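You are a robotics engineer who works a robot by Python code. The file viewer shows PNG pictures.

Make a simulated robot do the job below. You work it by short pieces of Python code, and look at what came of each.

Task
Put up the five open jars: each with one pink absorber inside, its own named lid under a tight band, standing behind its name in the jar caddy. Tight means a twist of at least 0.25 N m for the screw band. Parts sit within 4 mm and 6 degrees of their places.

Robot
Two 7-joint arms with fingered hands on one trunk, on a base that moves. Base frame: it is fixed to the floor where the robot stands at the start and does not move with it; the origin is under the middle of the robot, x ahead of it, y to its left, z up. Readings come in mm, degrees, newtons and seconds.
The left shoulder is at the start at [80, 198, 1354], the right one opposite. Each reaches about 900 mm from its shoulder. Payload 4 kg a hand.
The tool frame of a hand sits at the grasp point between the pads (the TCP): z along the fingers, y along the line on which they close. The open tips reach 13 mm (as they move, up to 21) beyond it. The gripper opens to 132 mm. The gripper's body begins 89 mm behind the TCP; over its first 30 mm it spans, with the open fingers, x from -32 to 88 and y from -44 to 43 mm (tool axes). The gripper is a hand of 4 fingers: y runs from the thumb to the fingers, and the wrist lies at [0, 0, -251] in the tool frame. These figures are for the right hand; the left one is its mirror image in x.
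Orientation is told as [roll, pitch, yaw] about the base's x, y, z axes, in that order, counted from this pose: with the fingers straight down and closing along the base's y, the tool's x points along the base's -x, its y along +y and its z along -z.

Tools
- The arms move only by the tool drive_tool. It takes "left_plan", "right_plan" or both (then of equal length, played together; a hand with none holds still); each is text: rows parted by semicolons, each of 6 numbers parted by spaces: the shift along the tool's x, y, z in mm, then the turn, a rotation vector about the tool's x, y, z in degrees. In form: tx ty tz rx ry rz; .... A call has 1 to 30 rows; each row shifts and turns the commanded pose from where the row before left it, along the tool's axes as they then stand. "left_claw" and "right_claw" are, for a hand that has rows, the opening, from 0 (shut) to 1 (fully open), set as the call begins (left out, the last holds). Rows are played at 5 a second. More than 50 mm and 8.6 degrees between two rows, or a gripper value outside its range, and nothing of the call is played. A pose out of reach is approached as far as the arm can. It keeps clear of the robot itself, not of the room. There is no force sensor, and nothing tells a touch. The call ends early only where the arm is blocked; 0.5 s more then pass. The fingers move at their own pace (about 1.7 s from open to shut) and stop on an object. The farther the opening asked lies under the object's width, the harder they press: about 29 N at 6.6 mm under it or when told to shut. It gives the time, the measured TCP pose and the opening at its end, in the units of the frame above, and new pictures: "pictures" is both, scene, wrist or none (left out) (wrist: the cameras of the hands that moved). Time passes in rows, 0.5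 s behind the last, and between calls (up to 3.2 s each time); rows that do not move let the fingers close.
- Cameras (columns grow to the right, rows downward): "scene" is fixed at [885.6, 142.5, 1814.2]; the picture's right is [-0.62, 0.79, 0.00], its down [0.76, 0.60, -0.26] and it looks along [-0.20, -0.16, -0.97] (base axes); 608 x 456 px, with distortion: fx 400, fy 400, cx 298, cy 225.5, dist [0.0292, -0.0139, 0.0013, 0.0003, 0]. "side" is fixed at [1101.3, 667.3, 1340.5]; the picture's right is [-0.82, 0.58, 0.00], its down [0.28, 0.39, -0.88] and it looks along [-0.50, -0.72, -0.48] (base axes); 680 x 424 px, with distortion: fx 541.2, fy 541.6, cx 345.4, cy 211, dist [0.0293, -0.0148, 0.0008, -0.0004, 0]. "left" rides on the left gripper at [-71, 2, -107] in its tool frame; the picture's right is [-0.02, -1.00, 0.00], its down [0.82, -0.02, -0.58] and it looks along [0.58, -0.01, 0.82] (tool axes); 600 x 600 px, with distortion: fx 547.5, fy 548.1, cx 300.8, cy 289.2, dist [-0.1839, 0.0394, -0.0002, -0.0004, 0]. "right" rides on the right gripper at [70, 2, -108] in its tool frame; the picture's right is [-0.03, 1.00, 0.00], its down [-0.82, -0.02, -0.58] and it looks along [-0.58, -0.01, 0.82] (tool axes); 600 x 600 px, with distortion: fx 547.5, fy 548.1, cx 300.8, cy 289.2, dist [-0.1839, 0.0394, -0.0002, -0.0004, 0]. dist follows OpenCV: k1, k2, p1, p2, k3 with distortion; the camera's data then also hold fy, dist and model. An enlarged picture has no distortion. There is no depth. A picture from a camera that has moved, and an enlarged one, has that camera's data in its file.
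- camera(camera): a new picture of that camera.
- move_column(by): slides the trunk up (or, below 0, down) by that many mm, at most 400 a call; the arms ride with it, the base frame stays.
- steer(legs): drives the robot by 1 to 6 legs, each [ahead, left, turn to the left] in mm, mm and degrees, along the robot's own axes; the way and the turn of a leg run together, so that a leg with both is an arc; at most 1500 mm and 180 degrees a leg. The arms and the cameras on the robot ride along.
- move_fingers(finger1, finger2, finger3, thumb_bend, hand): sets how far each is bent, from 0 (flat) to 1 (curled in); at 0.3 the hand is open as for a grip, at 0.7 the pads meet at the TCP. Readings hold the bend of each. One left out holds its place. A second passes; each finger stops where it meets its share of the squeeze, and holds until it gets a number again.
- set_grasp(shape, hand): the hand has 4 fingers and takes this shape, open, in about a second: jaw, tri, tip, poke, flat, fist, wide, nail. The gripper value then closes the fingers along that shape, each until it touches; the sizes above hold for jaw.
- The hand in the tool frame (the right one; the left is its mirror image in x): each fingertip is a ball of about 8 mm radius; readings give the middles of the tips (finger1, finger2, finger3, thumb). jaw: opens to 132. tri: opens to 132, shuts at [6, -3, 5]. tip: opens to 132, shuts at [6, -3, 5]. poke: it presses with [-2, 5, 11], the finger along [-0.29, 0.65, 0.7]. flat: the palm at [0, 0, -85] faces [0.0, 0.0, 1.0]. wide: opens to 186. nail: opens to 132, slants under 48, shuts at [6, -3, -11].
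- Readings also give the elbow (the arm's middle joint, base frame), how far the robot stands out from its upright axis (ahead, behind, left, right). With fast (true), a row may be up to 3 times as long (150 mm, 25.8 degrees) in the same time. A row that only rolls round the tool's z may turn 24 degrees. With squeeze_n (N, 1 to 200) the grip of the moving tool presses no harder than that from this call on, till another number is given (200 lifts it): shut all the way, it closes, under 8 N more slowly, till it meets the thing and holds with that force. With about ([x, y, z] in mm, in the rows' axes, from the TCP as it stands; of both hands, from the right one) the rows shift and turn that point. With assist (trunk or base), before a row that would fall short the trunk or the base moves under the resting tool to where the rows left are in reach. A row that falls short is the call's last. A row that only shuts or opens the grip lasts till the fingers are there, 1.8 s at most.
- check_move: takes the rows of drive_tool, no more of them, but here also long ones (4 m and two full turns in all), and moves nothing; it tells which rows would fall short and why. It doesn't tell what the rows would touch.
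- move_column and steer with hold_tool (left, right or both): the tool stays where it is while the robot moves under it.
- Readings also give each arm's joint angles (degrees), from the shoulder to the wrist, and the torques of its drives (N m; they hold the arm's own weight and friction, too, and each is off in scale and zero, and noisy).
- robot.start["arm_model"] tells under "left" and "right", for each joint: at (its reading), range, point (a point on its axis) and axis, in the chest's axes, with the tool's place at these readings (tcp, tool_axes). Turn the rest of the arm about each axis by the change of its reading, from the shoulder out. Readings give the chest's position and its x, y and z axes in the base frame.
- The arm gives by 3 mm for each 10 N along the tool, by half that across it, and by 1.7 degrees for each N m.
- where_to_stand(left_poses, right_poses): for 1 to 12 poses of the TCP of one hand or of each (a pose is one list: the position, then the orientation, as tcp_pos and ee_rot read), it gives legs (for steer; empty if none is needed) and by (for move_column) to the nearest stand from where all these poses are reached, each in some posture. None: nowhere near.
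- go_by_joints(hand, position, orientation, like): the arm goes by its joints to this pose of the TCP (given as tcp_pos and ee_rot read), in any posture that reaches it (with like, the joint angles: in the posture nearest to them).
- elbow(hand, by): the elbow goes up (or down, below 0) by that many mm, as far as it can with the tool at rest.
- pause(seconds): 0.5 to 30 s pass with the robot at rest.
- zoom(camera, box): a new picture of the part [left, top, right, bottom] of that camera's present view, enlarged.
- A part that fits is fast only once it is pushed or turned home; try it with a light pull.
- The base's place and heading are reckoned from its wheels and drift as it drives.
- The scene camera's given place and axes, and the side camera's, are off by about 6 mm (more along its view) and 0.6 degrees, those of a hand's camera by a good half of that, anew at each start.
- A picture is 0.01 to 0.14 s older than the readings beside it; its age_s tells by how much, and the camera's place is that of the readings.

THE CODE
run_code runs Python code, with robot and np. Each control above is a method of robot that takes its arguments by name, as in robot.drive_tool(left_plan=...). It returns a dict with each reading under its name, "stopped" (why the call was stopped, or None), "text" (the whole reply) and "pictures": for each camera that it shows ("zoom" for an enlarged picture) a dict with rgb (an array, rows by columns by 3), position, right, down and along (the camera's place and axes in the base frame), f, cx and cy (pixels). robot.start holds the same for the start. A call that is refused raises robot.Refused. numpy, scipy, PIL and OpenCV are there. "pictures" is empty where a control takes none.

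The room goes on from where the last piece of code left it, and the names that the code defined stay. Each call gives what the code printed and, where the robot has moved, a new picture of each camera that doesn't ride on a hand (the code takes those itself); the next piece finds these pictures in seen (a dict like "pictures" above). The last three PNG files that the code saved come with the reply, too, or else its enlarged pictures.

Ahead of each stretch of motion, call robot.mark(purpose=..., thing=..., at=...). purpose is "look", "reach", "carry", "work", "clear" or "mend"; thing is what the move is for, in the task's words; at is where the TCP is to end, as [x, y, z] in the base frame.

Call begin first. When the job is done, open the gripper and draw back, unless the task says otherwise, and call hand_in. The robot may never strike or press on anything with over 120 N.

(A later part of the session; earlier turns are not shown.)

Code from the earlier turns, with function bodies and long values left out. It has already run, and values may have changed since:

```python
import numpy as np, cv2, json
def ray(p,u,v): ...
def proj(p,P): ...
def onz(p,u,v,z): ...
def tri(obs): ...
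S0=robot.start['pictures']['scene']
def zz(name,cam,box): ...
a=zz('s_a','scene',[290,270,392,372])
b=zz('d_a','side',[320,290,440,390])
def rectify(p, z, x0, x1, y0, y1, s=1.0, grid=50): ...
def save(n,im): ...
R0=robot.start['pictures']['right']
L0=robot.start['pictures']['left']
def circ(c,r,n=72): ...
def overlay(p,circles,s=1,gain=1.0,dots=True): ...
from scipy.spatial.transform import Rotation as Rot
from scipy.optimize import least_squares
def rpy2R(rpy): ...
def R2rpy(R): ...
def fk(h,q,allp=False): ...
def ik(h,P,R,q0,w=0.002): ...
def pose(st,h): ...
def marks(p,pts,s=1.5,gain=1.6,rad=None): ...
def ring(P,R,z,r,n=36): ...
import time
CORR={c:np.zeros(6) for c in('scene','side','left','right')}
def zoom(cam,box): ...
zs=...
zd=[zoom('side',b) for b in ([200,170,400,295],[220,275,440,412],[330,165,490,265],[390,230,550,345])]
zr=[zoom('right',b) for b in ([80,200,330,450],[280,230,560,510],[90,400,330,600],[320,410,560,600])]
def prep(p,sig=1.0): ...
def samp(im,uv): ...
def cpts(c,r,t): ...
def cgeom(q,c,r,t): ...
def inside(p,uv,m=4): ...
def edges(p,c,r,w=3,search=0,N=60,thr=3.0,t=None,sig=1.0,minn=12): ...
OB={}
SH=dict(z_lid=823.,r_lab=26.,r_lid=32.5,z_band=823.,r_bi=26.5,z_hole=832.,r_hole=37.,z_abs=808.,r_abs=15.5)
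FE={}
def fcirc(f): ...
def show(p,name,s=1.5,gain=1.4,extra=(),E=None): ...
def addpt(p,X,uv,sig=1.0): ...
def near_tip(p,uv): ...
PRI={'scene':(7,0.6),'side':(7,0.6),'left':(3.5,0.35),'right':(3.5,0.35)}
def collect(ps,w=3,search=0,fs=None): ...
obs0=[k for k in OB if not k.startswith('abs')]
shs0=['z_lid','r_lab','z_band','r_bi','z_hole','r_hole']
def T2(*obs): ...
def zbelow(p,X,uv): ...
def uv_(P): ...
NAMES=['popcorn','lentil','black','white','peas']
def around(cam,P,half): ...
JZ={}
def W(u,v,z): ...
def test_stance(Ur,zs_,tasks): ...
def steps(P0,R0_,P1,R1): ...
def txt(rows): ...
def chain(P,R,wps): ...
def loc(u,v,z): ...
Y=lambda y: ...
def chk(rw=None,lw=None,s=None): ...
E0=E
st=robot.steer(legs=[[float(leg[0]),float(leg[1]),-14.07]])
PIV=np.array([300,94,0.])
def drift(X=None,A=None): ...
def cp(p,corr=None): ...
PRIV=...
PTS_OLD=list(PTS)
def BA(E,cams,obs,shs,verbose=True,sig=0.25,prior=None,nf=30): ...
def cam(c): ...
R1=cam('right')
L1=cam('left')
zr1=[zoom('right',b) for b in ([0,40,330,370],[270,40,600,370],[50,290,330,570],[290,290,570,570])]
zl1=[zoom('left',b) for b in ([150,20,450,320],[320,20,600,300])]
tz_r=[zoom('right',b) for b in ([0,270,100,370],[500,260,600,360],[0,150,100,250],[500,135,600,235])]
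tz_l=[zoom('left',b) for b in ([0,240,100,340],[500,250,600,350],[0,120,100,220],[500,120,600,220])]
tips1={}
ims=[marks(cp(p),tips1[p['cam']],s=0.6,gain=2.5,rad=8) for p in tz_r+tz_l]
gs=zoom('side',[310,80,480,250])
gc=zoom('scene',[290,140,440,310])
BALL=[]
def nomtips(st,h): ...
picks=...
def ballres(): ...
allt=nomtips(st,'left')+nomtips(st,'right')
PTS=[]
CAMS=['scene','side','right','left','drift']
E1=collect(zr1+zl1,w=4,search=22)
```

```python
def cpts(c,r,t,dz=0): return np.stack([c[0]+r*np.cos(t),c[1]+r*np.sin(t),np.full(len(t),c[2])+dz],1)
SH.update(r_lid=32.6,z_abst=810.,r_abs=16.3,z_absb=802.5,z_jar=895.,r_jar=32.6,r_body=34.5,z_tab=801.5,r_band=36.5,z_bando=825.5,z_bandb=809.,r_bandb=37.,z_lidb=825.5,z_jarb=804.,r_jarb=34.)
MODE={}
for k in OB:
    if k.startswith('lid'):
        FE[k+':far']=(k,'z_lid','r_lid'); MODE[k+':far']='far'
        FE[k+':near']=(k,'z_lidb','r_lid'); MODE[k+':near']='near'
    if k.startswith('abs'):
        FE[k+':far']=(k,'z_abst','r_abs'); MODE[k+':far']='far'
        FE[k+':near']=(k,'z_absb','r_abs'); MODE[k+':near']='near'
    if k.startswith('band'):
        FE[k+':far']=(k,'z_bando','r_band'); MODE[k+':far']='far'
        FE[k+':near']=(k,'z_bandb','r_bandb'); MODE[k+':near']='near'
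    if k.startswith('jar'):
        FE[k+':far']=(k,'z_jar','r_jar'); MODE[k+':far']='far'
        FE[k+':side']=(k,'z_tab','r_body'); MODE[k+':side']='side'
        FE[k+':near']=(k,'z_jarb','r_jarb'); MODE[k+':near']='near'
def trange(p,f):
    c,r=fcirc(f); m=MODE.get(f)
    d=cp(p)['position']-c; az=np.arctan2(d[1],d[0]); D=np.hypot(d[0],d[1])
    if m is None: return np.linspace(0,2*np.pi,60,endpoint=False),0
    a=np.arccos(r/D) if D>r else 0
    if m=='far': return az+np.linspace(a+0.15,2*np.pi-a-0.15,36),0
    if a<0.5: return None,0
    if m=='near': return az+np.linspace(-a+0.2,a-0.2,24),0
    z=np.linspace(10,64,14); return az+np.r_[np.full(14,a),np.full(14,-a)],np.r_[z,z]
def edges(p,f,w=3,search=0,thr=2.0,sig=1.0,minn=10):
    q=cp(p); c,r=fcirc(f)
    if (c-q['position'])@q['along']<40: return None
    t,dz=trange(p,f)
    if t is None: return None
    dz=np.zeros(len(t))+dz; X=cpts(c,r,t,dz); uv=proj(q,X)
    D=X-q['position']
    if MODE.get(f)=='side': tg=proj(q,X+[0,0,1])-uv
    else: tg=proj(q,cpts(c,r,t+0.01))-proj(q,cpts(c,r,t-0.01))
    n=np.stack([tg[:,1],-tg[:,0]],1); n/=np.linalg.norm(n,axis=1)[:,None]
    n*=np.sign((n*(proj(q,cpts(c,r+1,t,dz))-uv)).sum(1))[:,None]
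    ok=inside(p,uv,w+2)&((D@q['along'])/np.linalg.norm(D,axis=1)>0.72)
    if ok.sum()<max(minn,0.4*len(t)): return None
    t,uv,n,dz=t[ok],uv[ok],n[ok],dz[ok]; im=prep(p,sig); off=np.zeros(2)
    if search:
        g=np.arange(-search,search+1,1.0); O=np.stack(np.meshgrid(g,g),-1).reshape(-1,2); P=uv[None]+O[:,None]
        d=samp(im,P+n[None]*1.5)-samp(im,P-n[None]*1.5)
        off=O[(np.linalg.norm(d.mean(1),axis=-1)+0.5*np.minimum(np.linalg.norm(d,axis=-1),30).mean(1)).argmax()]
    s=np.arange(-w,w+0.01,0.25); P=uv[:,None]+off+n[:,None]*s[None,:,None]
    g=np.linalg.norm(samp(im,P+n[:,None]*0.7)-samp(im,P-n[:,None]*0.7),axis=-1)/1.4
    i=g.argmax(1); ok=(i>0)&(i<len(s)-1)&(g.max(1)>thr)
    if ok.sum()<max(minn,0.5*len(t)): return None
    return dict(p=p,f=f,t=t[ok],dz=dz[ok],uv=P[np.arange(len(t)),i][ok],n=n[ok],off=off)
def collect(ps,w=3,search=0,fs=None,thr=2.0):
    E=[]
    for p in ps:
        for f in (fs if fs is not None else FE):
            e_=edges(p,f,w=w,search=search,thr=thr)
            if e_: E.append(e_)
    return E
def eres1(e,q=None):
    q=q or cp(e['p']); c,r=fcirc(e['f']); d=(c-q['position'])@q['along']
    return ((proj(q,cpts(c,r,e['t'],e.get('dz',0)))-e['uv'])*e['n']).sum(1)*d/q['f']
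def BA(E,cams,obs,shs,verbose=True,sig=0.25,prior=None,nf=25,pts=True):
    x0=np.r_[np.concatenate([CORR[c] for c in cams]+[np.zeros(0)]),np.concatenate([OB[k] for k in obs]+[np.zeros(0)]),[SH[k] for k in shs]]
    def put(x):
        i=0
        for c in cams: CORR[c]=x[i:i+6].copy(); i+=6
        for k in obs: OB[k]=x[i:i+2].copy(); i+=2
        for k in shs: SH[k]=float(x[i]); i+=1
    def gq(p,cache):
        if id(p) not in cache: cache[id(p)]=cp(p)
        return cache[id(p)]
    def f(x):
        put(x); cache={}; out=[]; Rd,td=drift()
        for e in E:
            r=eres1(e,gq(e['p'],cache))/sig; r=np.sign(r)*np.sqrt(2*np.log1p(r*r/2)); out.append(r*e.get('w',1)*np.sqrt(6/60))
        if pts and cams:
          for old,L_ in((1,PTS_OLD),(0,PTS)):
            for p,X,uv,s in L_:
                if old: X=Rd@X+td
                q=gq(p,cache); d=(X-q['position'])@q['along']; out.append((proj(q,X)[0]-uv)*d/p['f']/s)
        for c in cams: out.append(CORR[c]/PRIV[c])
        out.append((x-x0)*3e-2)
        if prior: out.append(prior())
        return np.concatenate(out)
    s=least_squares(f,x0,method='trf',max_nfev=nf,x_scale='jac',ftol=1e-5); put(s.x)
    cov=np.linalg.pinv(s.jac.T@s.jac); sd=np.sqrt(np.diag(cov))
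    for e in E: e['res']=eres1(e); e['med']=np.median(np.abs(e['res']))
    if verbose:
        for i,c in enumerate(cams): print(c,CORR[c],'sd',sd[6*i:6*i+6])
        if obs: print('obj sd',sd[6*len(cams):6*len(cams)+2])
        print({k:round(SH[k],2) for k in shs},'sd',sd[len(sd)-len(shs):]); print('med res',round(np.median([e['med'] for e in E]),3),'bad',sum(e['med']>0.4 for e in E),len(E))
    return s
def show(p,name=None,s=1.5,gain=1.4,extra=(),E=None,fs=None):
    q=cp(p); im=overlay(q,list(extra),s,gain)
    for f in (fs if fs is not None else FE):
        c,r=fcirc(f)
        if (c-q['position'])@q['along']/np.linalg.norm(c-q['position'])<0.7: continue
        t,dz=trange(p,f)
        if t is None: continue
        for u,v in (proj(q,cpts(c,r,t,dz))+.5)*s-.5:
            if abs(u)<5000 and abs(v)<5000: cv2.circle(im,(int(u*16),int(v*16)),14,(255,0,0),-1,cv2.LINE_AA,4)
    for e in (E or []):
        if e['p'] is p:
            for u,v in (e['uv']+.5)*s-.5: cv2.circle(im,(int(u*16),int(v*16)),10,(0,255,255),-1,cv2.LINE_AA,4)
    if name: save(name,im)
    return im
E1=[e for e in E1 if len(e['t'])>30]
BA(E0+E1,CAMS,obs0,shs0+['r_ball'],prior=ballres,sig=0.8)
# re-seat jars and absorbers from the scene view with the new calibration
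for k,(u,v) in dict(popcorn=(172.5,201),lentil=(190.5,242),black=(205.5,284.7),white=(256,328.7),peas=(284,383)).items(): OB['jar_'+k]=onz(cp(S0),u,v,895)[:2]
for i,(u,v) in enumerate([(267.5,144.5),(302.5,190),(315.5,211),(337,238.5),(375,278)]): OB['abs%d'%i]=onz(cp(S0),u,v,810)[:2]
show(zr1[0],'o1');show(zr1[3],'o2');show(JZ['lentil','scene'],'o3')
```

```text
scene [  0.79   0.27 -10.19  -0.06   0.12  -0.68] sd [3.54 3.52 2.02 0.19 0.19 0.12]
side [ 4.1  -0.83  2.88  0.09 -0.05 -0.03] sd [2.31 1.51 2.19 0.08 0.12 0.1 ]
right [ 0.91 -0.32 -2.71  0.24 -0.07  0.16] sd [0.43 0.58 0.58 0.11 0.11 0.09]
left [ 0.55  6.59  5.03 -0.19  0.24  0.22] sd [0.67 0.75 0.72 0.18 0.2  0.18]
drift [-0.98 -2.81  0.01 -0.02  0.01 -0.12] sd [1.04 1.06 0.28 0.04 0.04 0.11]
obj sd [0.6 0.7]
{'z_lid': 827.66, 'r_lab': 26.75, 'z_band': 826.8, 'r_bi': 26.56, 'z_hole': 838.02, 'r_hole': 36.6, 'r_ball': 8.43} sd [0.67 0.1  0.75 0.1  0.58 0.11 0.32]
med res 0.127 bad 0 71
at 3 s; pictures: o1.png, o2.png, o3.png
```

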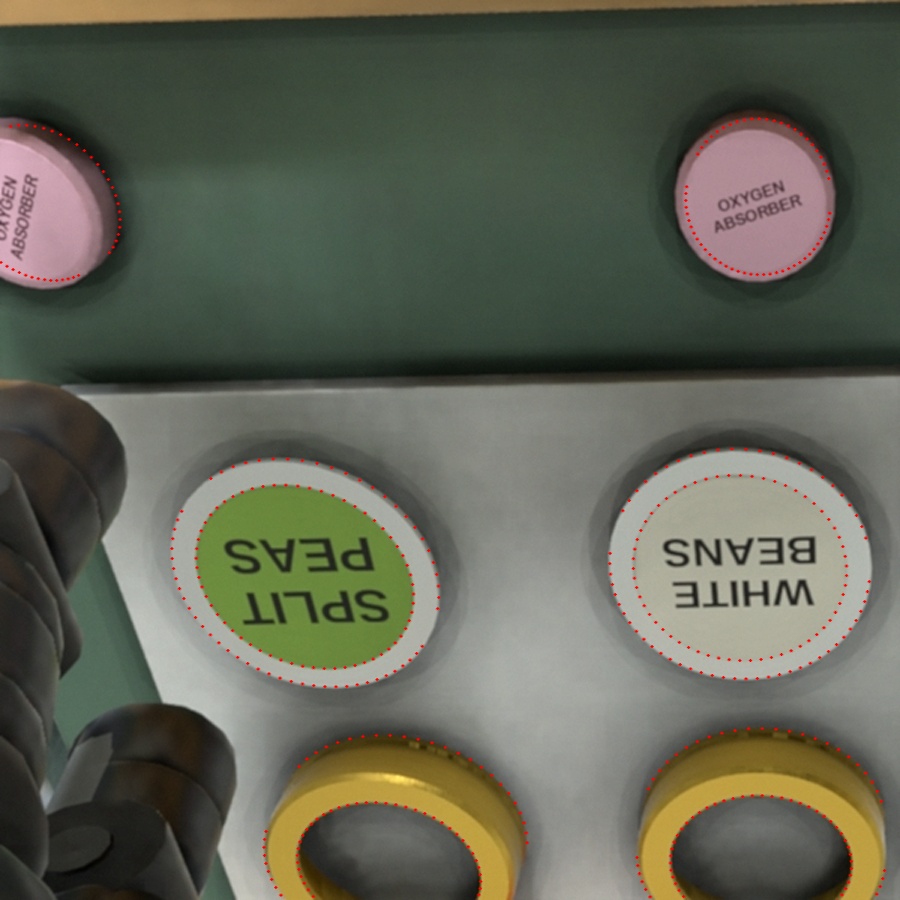

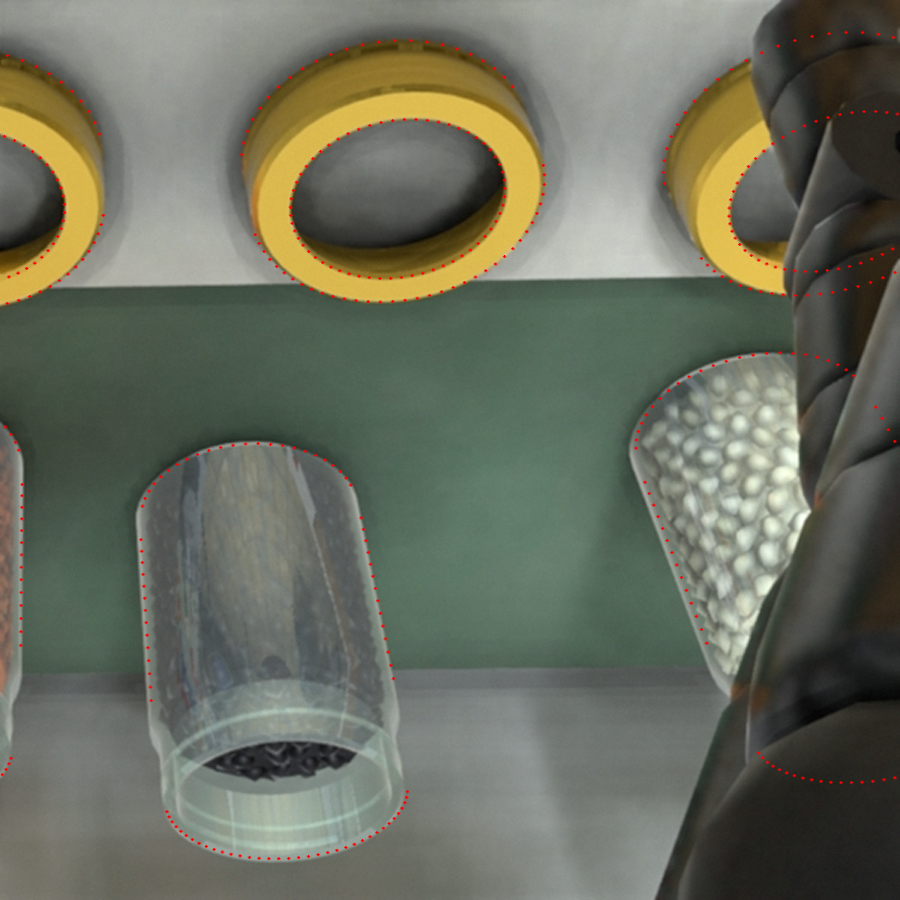

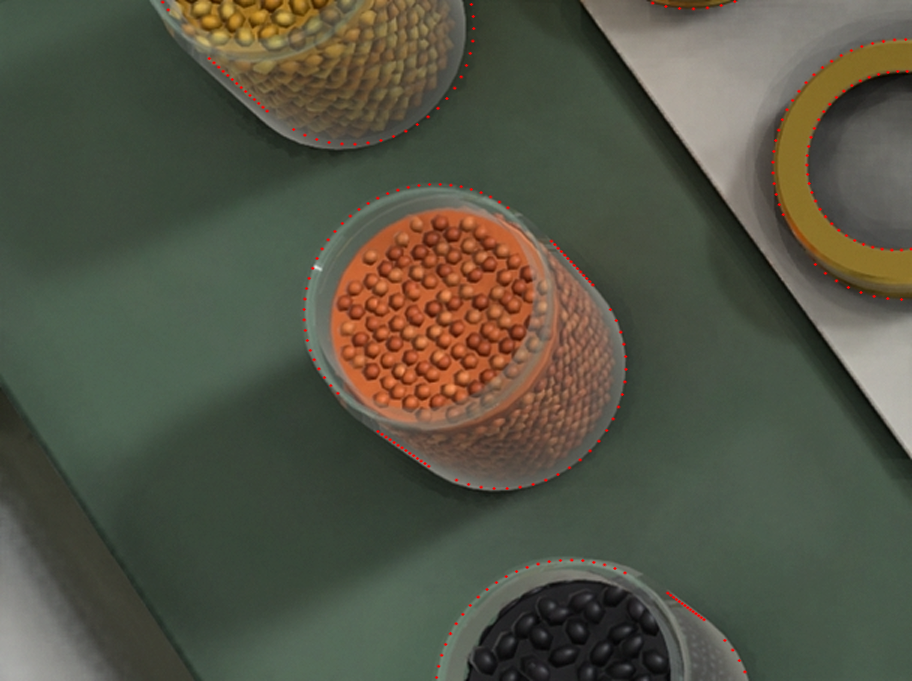

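```python
ALLP=zs+zd+zr+zr1+zl1+list(JZ.values())+[a,b]
fj=[f for f in FE if f.startswith('jar')]; fa=[f for f in FE if f.startswith('abs')]
jobs=['jar_'+k for k in NAMES]; aobs=['abs%d'%i for i in range(5)]
SH['r_abs']=17.2
for w,sg in((9,1.0),(5,0.5),(3,0.3)):
    Ej=collect(ALLP,w=w,fs=fj); BA(Ej,[],jobs,['z_jar','r_jar','r_body','z_jarb','r_jarb'],sig=sg,verbose=w==3)
    Ea=collect(ALLP,w=w,fs=fa); BA(Ea,[],aobs,['z_abst','r_abs','z_absb'],sig=sg,verbose=w==3)
t0=time.time()
Eall=collect(ALLP,w=3)
for e_ in Eall: e_['med']=np.median(np.abs(eres1(e_)))
Eall=[e_ for e_ in Eall if e_['med']<0.8]
allsh=[k for k in SH if k!='z_tab']
BA(Eall,CAMS,list(OB),allsh,prior=ballres,sig=0.3,nf=10); print(time.time()-t0)
for k in OB: print(k,OB[k],uv_(OB[k]))
show(zr1[2],'o1',E=Eall);show(JZ['black','side'],'o2',E=Eall);show(b,'o3',E=Eall)
```

```text
obj sd [0.08 0.1 ]
{'z_jar': 896.08, 'r_jar': 32.24, 'r_body': 35.03, 'z_jarb': 803.73, 'r_jarb': 34.52} sd [0.11 0.09 0.04 0.15 0.09]
med res 0.18 bad 11 77
obj sd [0.15 0.13]
{'z_abst': 811.09, 'r_abs': 17.54, 'z_absb': 802.36} sd [0.09 0.05 0.11]
med res 0.19 bad 12 65
scene [ 3.51  0.45 -8.93 -0.03 -0.03 -0.64] sd [1.52 1.41 1.39 0.07 0.07 0.08]
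side [ 3.69 -0.53  4.64  0.12 -0.01 -0.05] sd [1.54 0.94 1.53 0.04 0.08 0.06]
right [ 0.96 -0.26 -2.71  0.24 -0.08  0.17] sd [0.3  0.39 0.39 0.06 0.06 0.07]
left [ 0.22  6.76  5.   -0.18  0.36  0.21] sd [0.5  0.6  0.55 0.13 0.13 0.09]
drift [-0.95 -3.23  0.14 -0.04  0.01 -0.08] sd [0.63 0.6  0.24 0.03 0.03 0.03]
obj sd [0.46 0.44]
{'z_lid': 828.0, 'r_lab': 26.74, 'r_lid': 32.77, 'z_band': 827.26, 'r_bi': 26.6, 'z_hole': 838.41, 'r_hole': 36.57, 'z_abs': 811.0, 'r_abs': 17.58, 'z_jar': 896.14, 'r_jar': 32.19, 'r_body': 34.99, 'r_ball': 8.37, 'z_abst': 811.45, 'z_absb': 802.82, 'r_band': 36.21, 'z_bando': 826.38, 'z_bandb': 808.84, 'r_bandb': 36.52, 'z_lidb': 825.81, 'z_jarb': 804.18, 'r_jarb': 34.46} sd [ 0.45  0.05  0.06  0.47  0.05  0.43  0.06 33.33  0.06  0.49  0.11  0.06  0.26  0.46  0.47  0.09  0.49  0.5   0.1   0.46  0.55  0.11]
med res 0.123 bad 17 338
46.38205337524414
lid_peas [ 642.23 -211.31] [674.33 -48.84]
lid_white [ 669.47 -105.17] [674.95  60.74]
lid_black [696.76   0.99] [675.62 170.35]
lid_lentil [724.03 107.22] [676.25 280.02]
lid_popcorn [751.32 213.43] [676.89 389.67]
band0 [ 738.76 -236.  ] [773.97 -49.32]
band1 [ 766.05 -129.87] [774.64  60.26]
band2 [793.35 -23.74] [775.32 169.84]
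band3 [820.66  82.43] [776.   279.47]
band4 [847.97 188.62] [776.68 389.11]
hole0 [ 472.88 -157.3 ] [496.93 -37.62]
hole1 [498.78 -55.93] [497.41  67.01]
hole2 [524.86  45.25] [498.11 171.49]
hole3 [550.81 146.76] [498.61 276.26]
hole4 [576.81 247.94] [499.23 380.73]
abs0 [ 544.92 -236.56] [586.08 -96.99]
abs1 [588.59 -76.51] [589.53  68.88]
abs2 [612.02 -13.76] [597.01 135.44]
abs3 [636.94  76.42] [599.25 228.97]
abs4 [659.37 213.7 ] [587.63 367.59]
jar_popcorn [ 836.89 -287.71] [881.73 -75.62]
jar_lentil [ 882.6  -183.02] [900.61  37.04]
jar_black [934.54 -88.03] [927.9 141.8]
jar_white [936.95  65.22] [892.99 291.04]
jar_peas [985.21 188.82] [909.76 422.66]
at 3 s; pictures: o1.png, o2.png, o3.png
```

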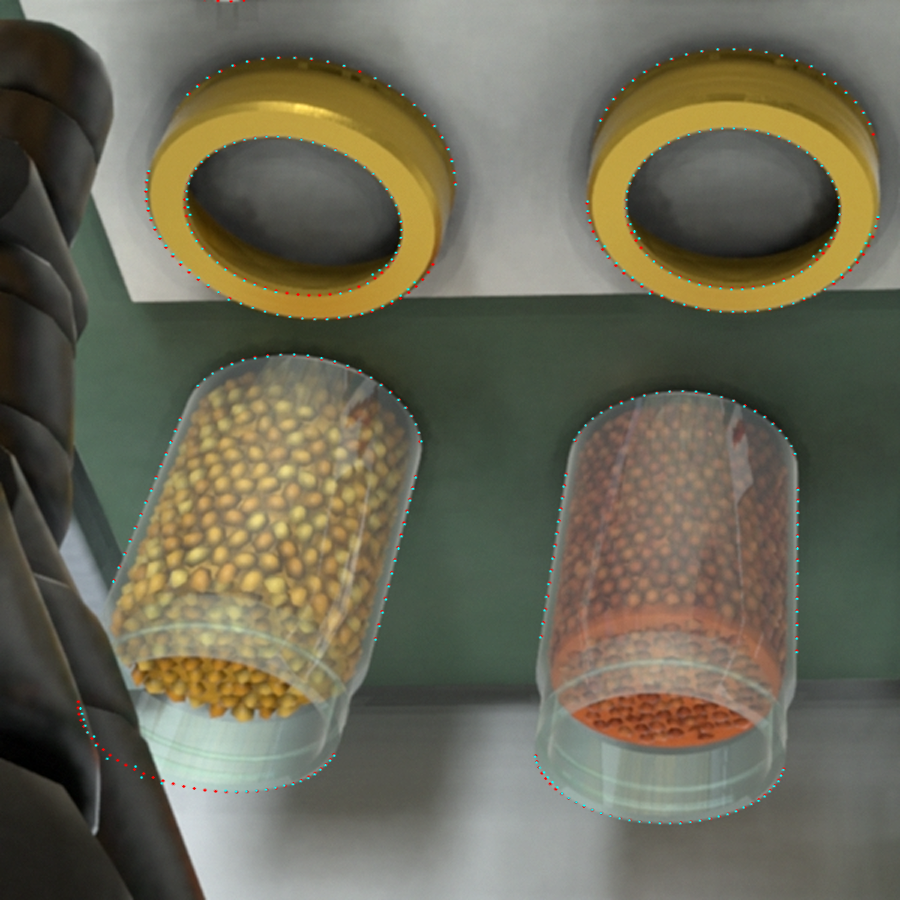

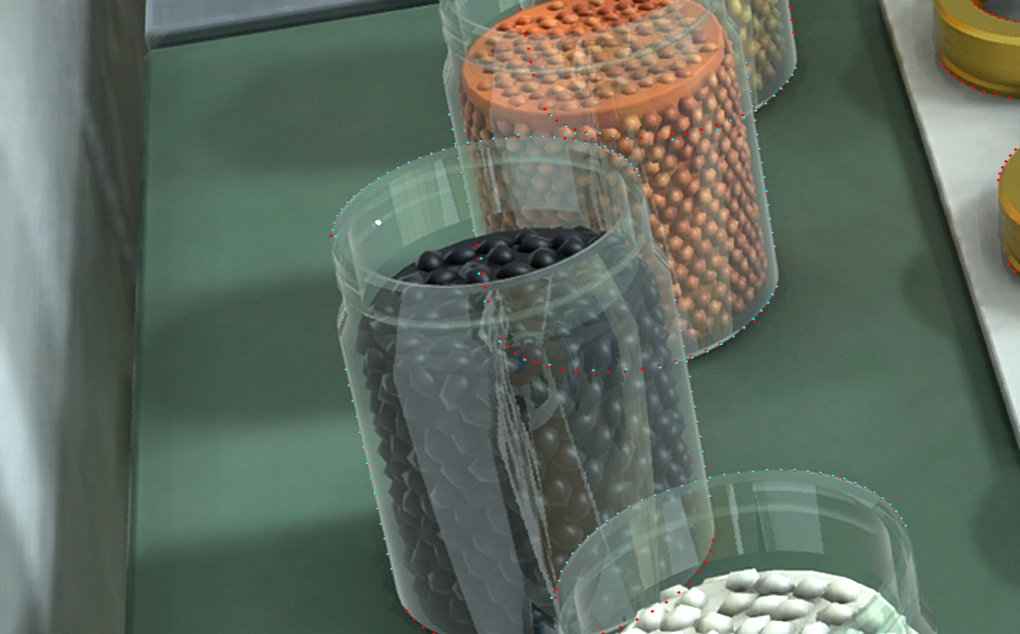

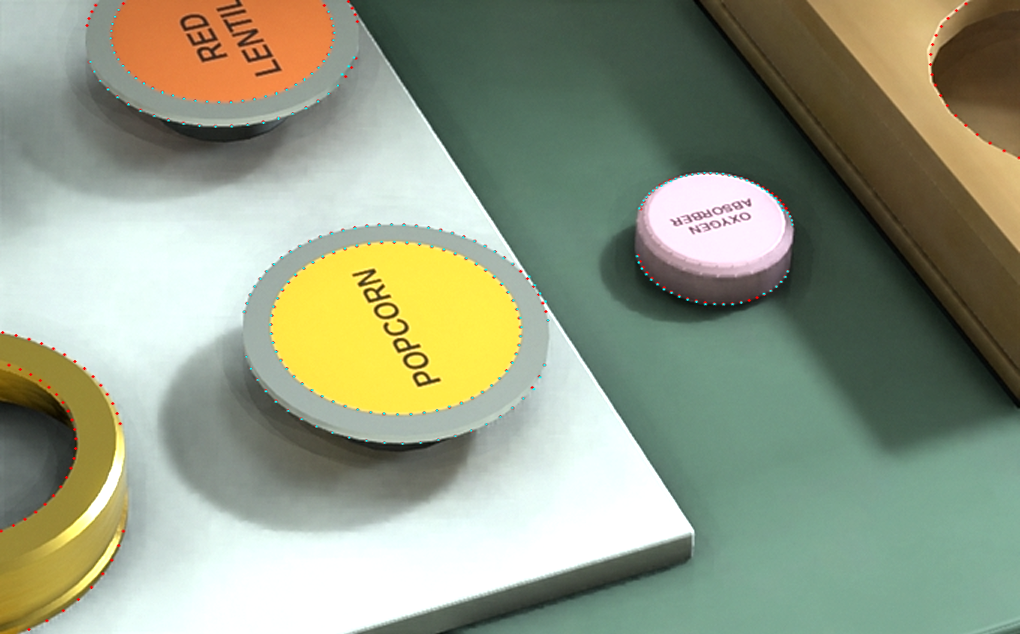

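```python
TH=np.radians(-14.42); U=np.array([np.cos(TH),np.sin(TH),0]); V=np.array([-np.sin(TH),np.cos(TH),0]); THD=-14.42
def RY(y): return rpy2R([0,0,THD+y])
def O(k,z): return np.r_[OB[k],z]
YAW={'left':0.,'right':0.}
def curyaw(h):
    R=pose(st,h)[1]; y=R2rpy(R)[2]-THD
    return y+360*np.round((YAW[h]-y)/360)
def blend(pts,rad):
    pts=[np.array(p,float) for p in pts]; out=[pts[0]]
    for i in range(1,len(pts)-1):
        a_,b_,c_=pts[i-1],pts[i],pts[i+1]; la,lc=np.linalg.norm(b_-a_),np.linalg.norm(c_-b_)
        ri=rad[i-1] if np.ndim(rad) else rad
        ra=min(ri,la*(0.5 if i>1 else 0.9)); rc=min(ri,lc*(0.5 if i<len(pts)-2 else 0.9))
        p0=b_+(a_-b_)/max(la,1e-9)*ra; p2=b_+(c_-b_)/max(lc,1e-9)*rc
        for t in np.linspace(0,1,12): out.append((1-t)**2*p0+2*t*(1-t)*b_+t*t*p2)
    out.append(pts[-1]); return np.array(out)
def path(h,wps,yaw=None,rad=40,vmax=46,acc=14,dec=10,v0=6,v1=4,n=None,yspan=(0,1),R1=None):
    P0,R0_=pose(st,h); y0=curyaw(h); yaw=y0 if yaw is None else yaw
    C=blend([P0]+list(wps),rad); s=np.r_[0,np.cumsum(np.linalg.norm(np.diff(C,axis=0),axis=1))]; L=s[-1]
    g=np.linspace(0,L,400); v=np.minimum(np.minimum(np.sqrt(v0**2+2*acc*g),np.sqrt(v1**2+2*dec*(L-g))),vmax)
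    tt=np.r_[0,np.cumsum(np.diff(g)/(0.5*(v[1:]+v[:-1])))]
    N=max(int(np.ceil(tt[-1])),1,int(np.ceil(abs(yaw-y0)/7.6/(yspan[1]-yspan[0]))),n or 0)
    f=np.arange(1,N+1)/N; sN=np.interp(f*tt[-1],tt,g)
    PP=np.stack([np.interp(sN,s,C[:,i]) for i in range(3)],1)
    fy=np.clip((f-yspan[0])/(yspan[1]-yspan[0]),0,1); fy=0.85*fy+0.15*(3*fy**2-2*fy**3)
    tilt=Rot.from_matrix(RY(y0).T@R0_).as_rotvec()
    out=[(PP[i],RY(y0+(yaw-y0)*fy[i])@Rot.from_rotvec(tilt*max(0,1-2*f[i])).as_matrix()) for i in range(N)]
    return dict(h=h,wps=out,yaw=yaw)
def rows_of(pl): return chain(*pose(st,pl['h']),pl['wps'])
def brief(r,hs):
    for h in hs:
        P=np.array(r[h+'_tcp_pos']); t=np.array(r[h+'_fingertips'])
        print(h,'uvz',np.r_[uv_(P),P[2]],'rpy',np.array(r[h+'_ee_rot'])-[0,0,THD],'w',r[h+'_grip_width'],'q',r[h+'_joint angles'],'\n   tq',r[h+'_joint torques'],'tips',t.tolist())
    print('clock',r['clock'],'stopped',r['stopped'],'chest z',r['chest position'][2])
def drive(rows,claw=None,pics=None,quiet=False,**kw):
    global st
    n=max(len(r) for r in rows.values())
    rows={h:list(r)+[np.zeros(6)]*(n-len(r)) for h,r in rows.items()}
    for i in range(0,n,30):
        a_=dict(kw)
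        for h,r in rows.items():
            a_[h+'_plan']=txt(r[i:i+30])
            if claw and h in claw and i==0: a_[h+'_claw']=float(claw[h])/132
        if pics and i+30>=n: a_['pictures']=pics
        st=robot.drive_tool(**a_)
        for c,p in st['pictures'].items(): p['cam']=c
        if st['stopped']: print('STOPPED',st['stopped']); print(st['text']); break
    if not quiet: brief(st,rows)
    return st
def check(*pls):
    n=max(len(p['wps']) for p in pls); kw={}
    for p in pls:
        r=rows_of(p); kw[p['h']+'_plan']=txt((r+[np.zeros(6)]*(n-len(r)))[:30])
    t=robot.check_move(**kw)['text']
    return ' | '.join(l for l in t.split('\n') if 'fingertips' not in l and not l.startswith('at '))
def go(*pls,claw=None,pics=None,**kw):
    c=check(*pls)
    if 'short' in c: raise RuntimeError(c)
    r=drive({p['h']:rows_of(p) for p in pls},claw,pics,**kw)
    for p in pls:
        YAW[p['h']]=p['yaw']; print(p['h'],'rows',len(p['wps']),'err',pose(st,p['h'])[0]-p['wps'][-1][0])
    if r['stopped']: raise RuntimeError('stopped')
    return r
def mark(purpose,thing,at): robot.mark(purpose=purpose,thing=thing,at=[round(float(x),1) for x in at])
pl=path('left',[W(760,470,1014),W(740,640,1020),W(630,715,1020)],yaw=110,rad=120)
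pr=path('right',[O('abs1',900),O('abs1',850)],yaw=0,n=len(pl['wps']))
print(len(pl['wps']),check(pl,pr))
```

```text
15 left hand would fall short: row 3, 4, 5, 6, 7, 8, 9, 10, 11, 12, 13, 14, 15 (row 3: the arm would meet the robot's body; short by 8.0 mm and 2.0 degrees; another posture of the arm reaches the last pose; with assist the robot looks for a place from which the rows are in reach)
at 3 s; pictures: scene, side
```

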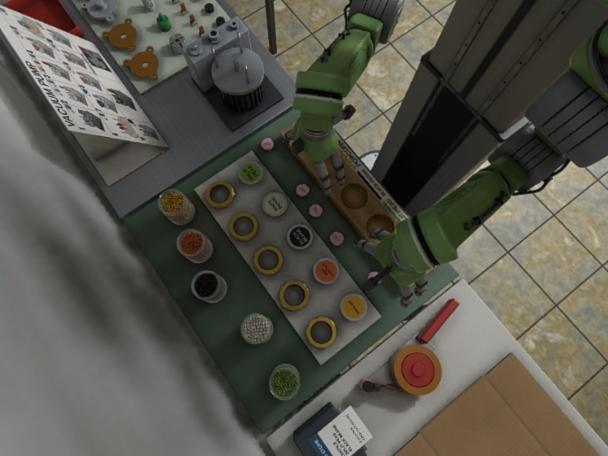

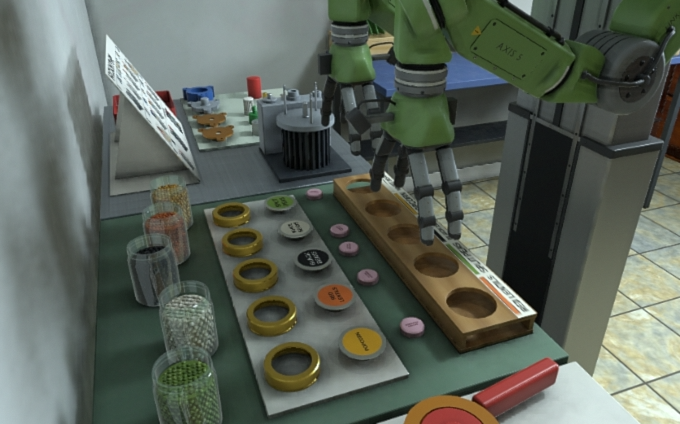

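```python
pl=path('left',[W(770,400,1014),W(740,630,1020),W(630,715,1020)],yaw=110,rad=90)
pr=path('right',[O('abs1',900),O('abs1',845)],yaw=0,n=len(pl['wps']))
print(len(pl['wps']),check(pl,pr))
mark('reach','pink absorber',O('abs1',845))
go(pl,pr,claw={'right':32},pics='wrist',squeeze_n=8)
R2=st['pictures']['right']; L2=st['pictures']['left']
show(R2,'o1'); show(L2,'o2')
```

```text
15 every row is in reach
left uvz [ 627.52  713.76 1021.3 ] rpy [ -0.1    0.2  109.62] w 132.0 q [51.0, -5.5, 82.3, 37.3, 117.4, 151.2, -94.2] 
   tq [0.58, 12.85, 13.3, 5.83, -0.12, -0.04, -0.04] tips [[-18.1, 73.4, 4.5], [18.3, 73.5, 4.7], [18.1, -73.2, 4.7], [-17.6, -73.5, 5.5]]
right uvz [588.03  70.66 847.6 ] rpy [0.1  0.   0.32] w 31.9 q [-22.8, -43.0, 54.3, 90.2, 135.1, 126.8, 67.8] 
   tq [-1.44, 3.23, 11.9, 3.52, -0.09, 0.12, 0.21] tips [[17.9, 23.4, 5.2], [-18.2, 23.4, 5.0], [-17.7, -24.1, 5.4], [18.2, -24.4, 4.6]]
clock 6.9 stopped None chest z 1353.1
left rows 15 err [-2.71 -0.59  1.3 ]
right rows 15 err [-1.49 -1.49  2.6 ]
at 7 s; pictures: scene, side, o1.png, o2.png
```

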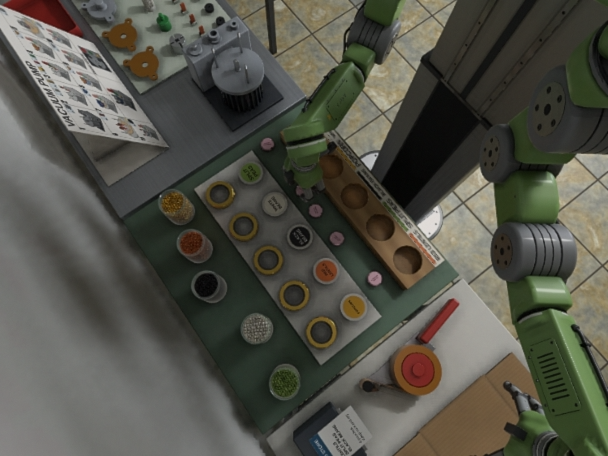

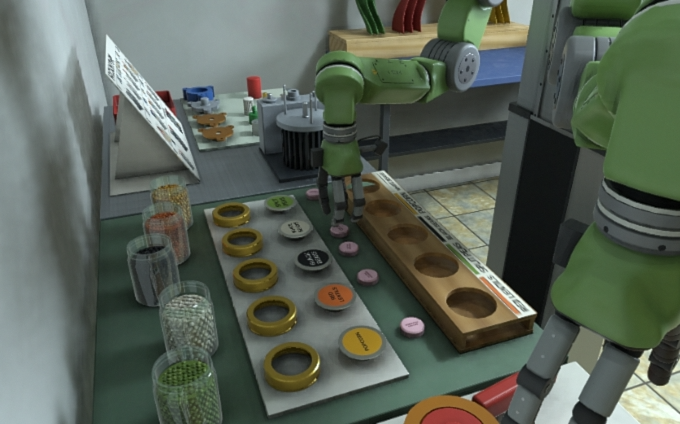

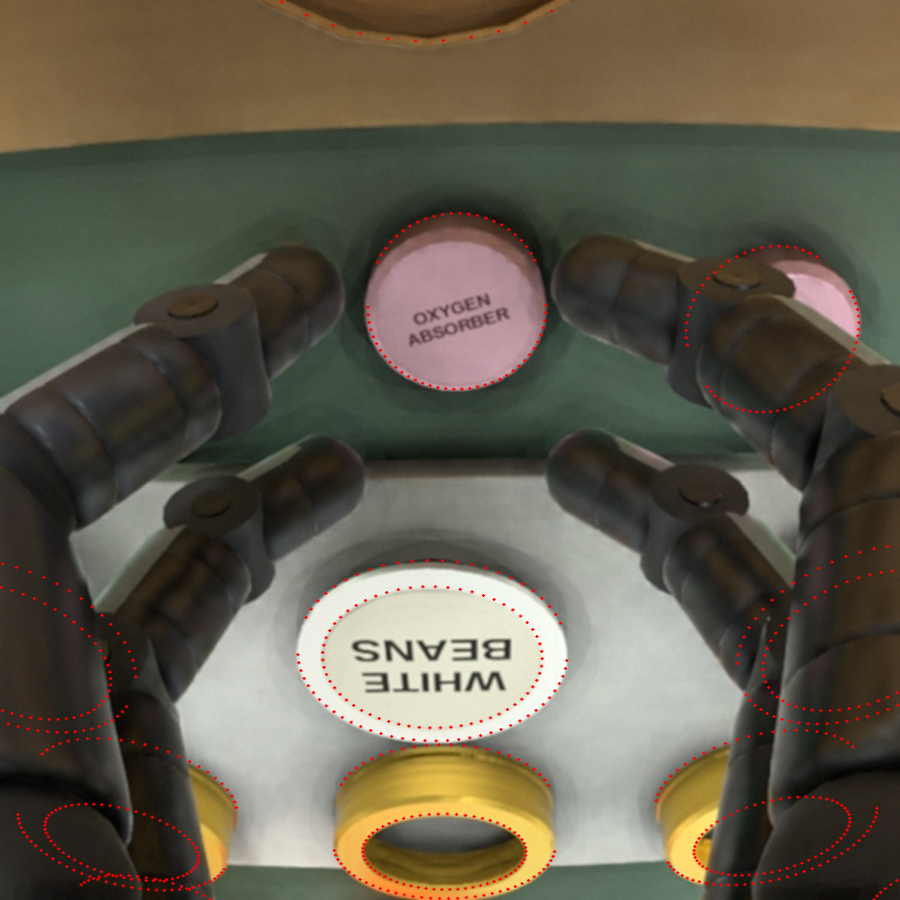

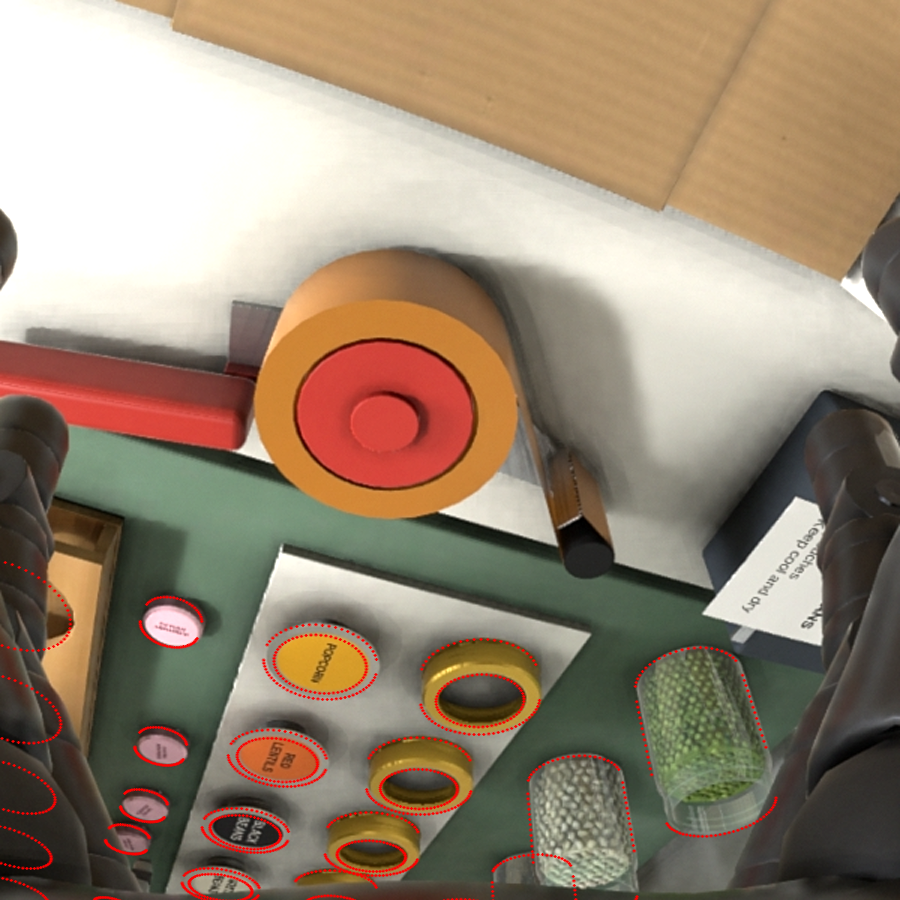

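```python
r=robot.camera(camera='right'); print(r['text'])
R2b=r['pictures']['right']; R2b['cam']='right'; print(R2['position'],R2b['position'],R2['age_s'])
zl2=[zoom('left',b) for b in ([80,380,330,600],[270,380,540,600])]
def resid_report(p,fs,w=4):
    out=[]
    for f in fs:
        e_=edges(p,f,w=w)
        if e_ is None: continue
        r_=eres1(e_); out.append(e_); print(f,len(r_),'mean %.2f med|r| %.2f'%(r_.mean(),np.median(np.abs(r_))))
    return out
E2=resid_report(R2b,['abs1:far','abs1:near','lid_white:far','lid_white:near','band1:in','band1:far','band1:near'])
E2+=resid_report(zl2[0],['abs4:far','abs4:near','abs3:far','lid_popcorn:lab','lid_lentil:lab','lid_black:lab','band4:in','band3:in'],w=6)
E2+=resid_report(zl2[1],['band4:in','band3:in','jar_peas:side','jar_peas:near','jar_white:side','jar_white:near'],w=6)
show(zl2[1],'o1',E=E2)
```

```text
taken
[519.5 -59.1 955.5] [519.5 -59.1 955.5] 0.048
abs1:far 36 mean -0.37 med|r| 0.37
abs1:near 21 mean 0.01 med|r| 0.08
lid_white:far 36 mean -0.42 med|r| 0.45
lid_white:near 21 mean 0.38 med|r| 0.36
band1:in 60 mean 0.56 med|r| 0.70
band1:far 21 mean -0.48 med|r| 0.58
band1:near 22 mean -0.00 med|r| 0.49
abs4:far 28 mean 0.71 med|r| 0.99
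abs4:near 13 mean -0.98 med|r| 1.40
abs3:far 28 mean 0.93 med|r| 0.98
lid_popcorn:lab 60 mean 0.17 med|r| 1.17
lid_lentil:lab 59 mean 0.16 med|r| 1.32
lid_black:lab 60 mean 0.50 med|r| 1.65
band4:in 33 mean 0.76 med|r| 0.81
band3:in 54 mean 0.18 med|r| 1.26
band4:in 59 mean 0.43 med|r| 1.11
band3:in 30 mean -0.37 med|r| 1.43
jar_peas:side 28 mean 0.20 med|r| 1.65
jar_peas:near 24 mean -0.12 med|r| 0.82
jar_white:side 28 mean 0.35 med|r| 1.73
jar_white:near 23 mean -0.66 med|r| 1.20
at 7 s; pictures: o1.png
```

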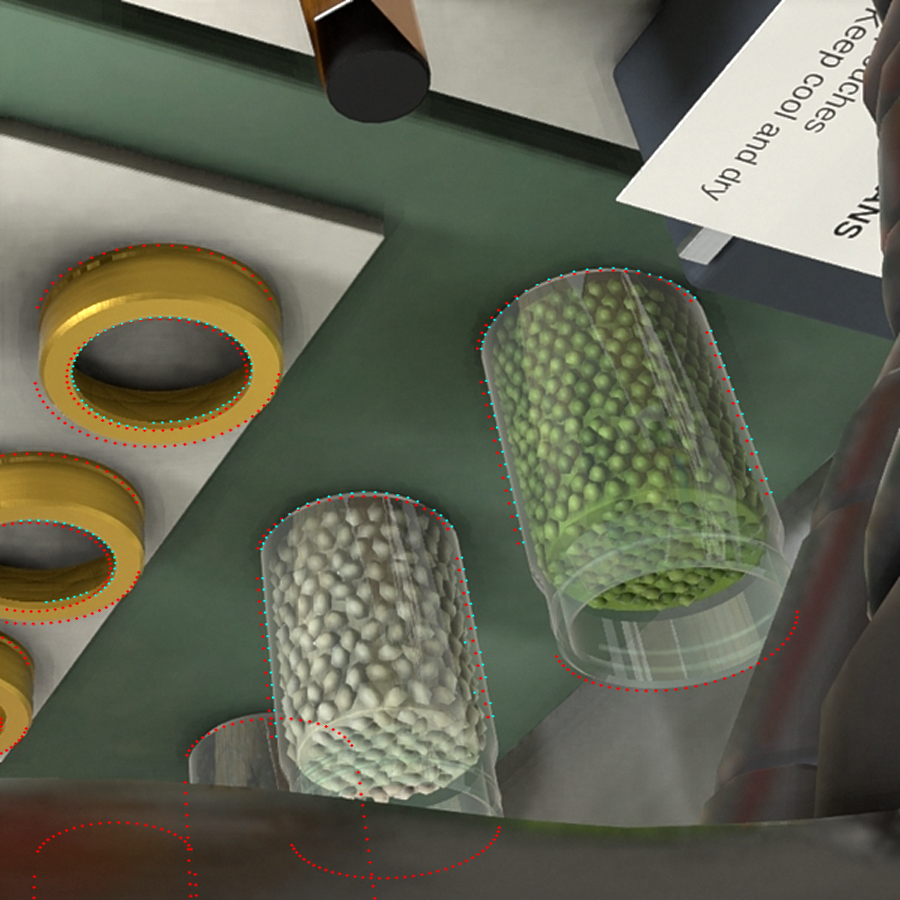

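```python
mark('reach','pink absorber',O('abs1',815))
go(path('right',[O('abs1',825),O('abs1',815.0)],yaw=0,rad=5,vmax=14,acc=5,dec=3,v0=5,v1=2),pics='wrist')
show(st['pictures']['right'],'o1',fs=['abs1:far','abs1:near','lid_white:far','lid_white:near'])
```

```text
right uvz [588.07  75.32 813.9 ] rpy [ 0.1   0.1  -0.18] w 32.0 q [-23.2, -39.6, 48.5, 88.3, 139.1, 120.1, 72.7] 
   tq [-0.86, 2.65, 9.6, 2.75, -0.23, -0.07, 0.16] tips [[17.9, 23.4, 5.2], [-18.2, 23.4, 5.0], [-17.7, -24.1, 5.4], [18.2, -24.4, 4.6]]
clock 8.4 stopped None chest z 1353.2
right rows 5 err [-0.29  3.01 -1.1 ]
at 8 s; pictures: scene, side, o1.png
```

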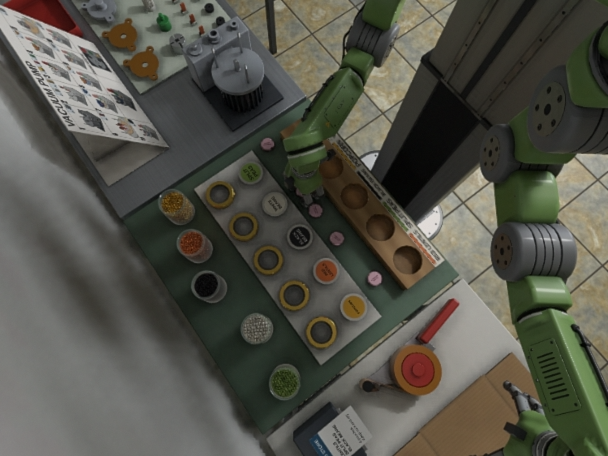

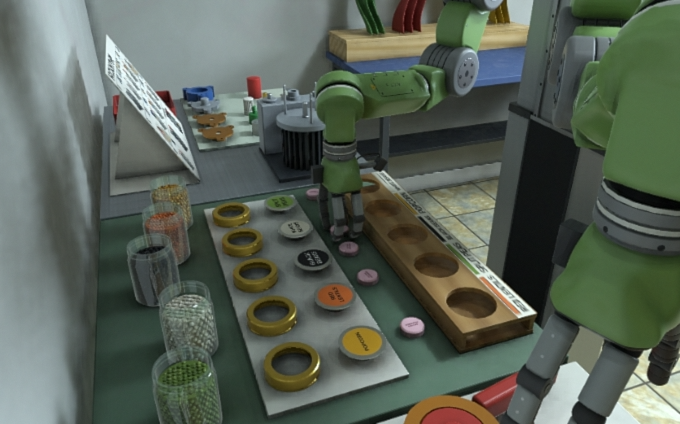

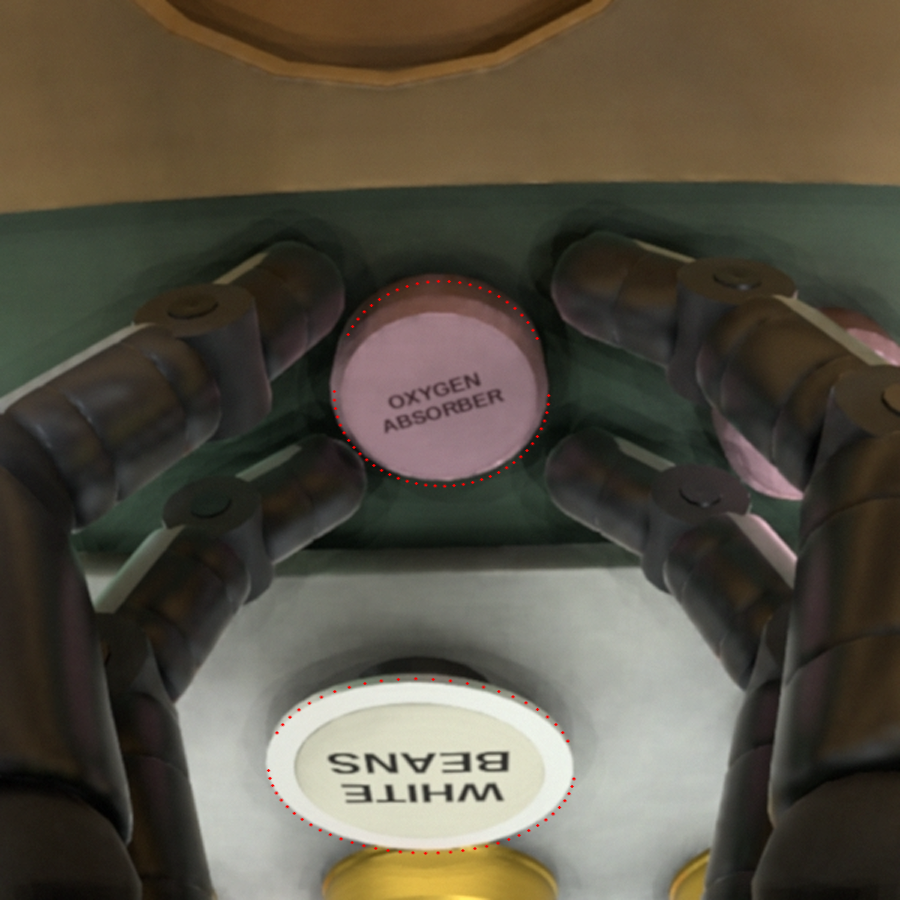

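```python
LOG=[]
def rel(h,dP,n=1):
    R=pose(st,h)[1]; return [np.r_[R.T@np.array(dP,float)/n,0,0,0]]*n
Z6=np.zeros(6)
drive({'right':rel('right',-2.0*V+0.8*U+[0,0,1.0])+[Z6]*2},claw={'right':0},pics='wrist',squeeze_n=10)
show(st['pictures']['right'],'o1',fs=['abs1:far','abs1:near','lid_white:far','lid_white:near'])
```

```text
right uvz [589.09  72.17 814.5 ] rpy [ 0.    0.1  -0.18] w 15.7 q [-22.7, -39.6, 48.6, 88.3, 139.0, 120.1, 72.2] 
   tq [-1.32, 4.2, 11.37, 2.83, 0.0, 0.11, 0.2] tips [[18.8, 14.5, 4.1], [-17.7, 15.5, 4.9], [-18.4, -14.9, 5.0], [18.8, -13.4, 3.8]]
clock 9.5 stopped None chest z 1353.1
at 9 s; pictures: scene, side, o1.png
```

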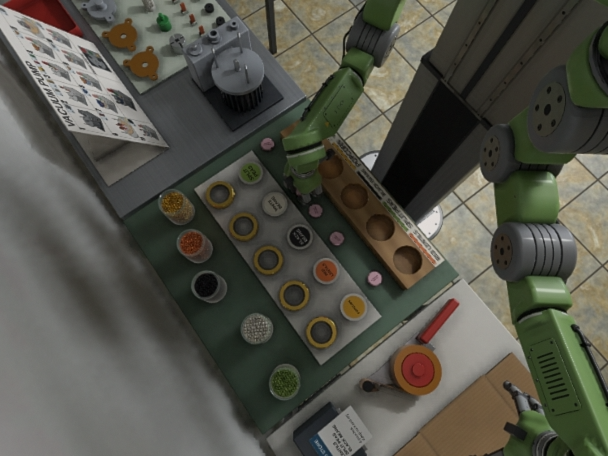

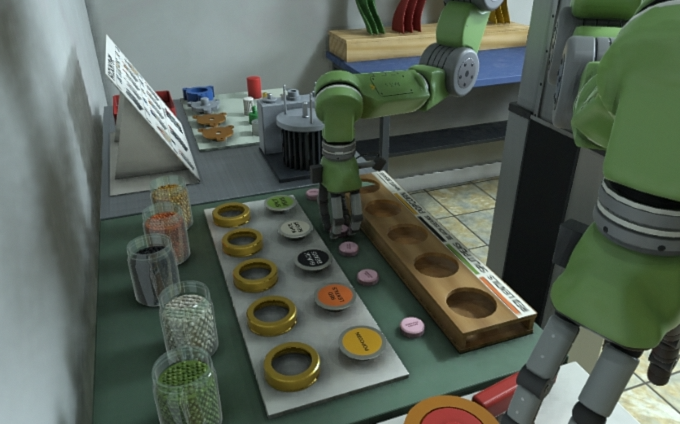

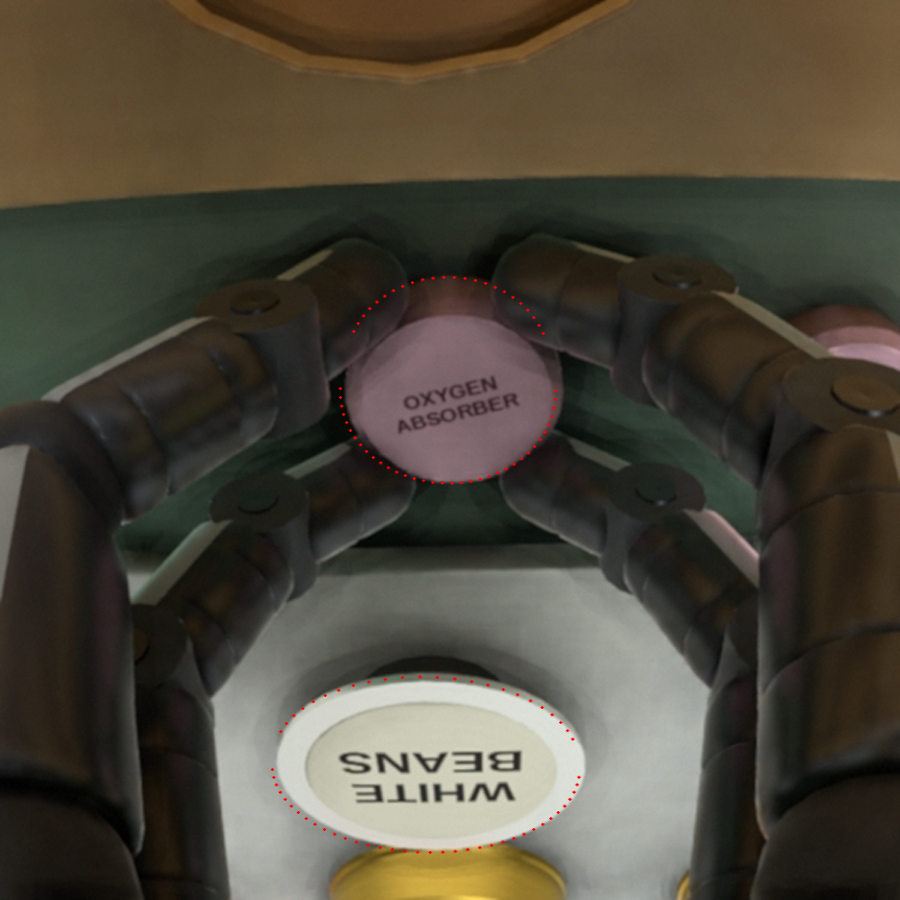

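```python
P=pose(st,'right')[0]
mark('carry','pink absorber into the popcorn jar',O('jar_popcorn',911))
J=O('jar_popcorn',0)
go(path('right',[P+[0,0,75],J-90*U+30*V+[0,0,935],J+[0,0,935],J+[0,0,912]],yaw=45,rad=[50,60,20],yspan=(0.2,0.9),v1=3,dec=7),pics='wrist')
R3=st['pictures']['right']
show(R3,'o1',fs=[f for f in FE if f.startswith('jar')],extra=[(O('jar_popcorn',896.1),32.2,(255,255,0))])
```

```text
right uvz [883.08 -71.33 913.3 ] rpy [-0.1   0.4  44.82] w 15.2 q [4.6, 20.4, 45.5, 31.4, 138.7, 120.4, -0.2] 
   tq [-1.89, 15.34, 17.39, 3.57, -0.1, 0.03, 0.27] tips [[17.8, 11.0, 2.6], [-17.8, 12.5, 5.1], [-18.0, -12.3, 3.0], [18.9, -12.2, 2.8]]
clock 12.5 stopped None chest z 1355.3
right rows 13 err [ 0.61 -1.29  1.3 ]
at 13 s; pictures: scene, side, o1.png
```

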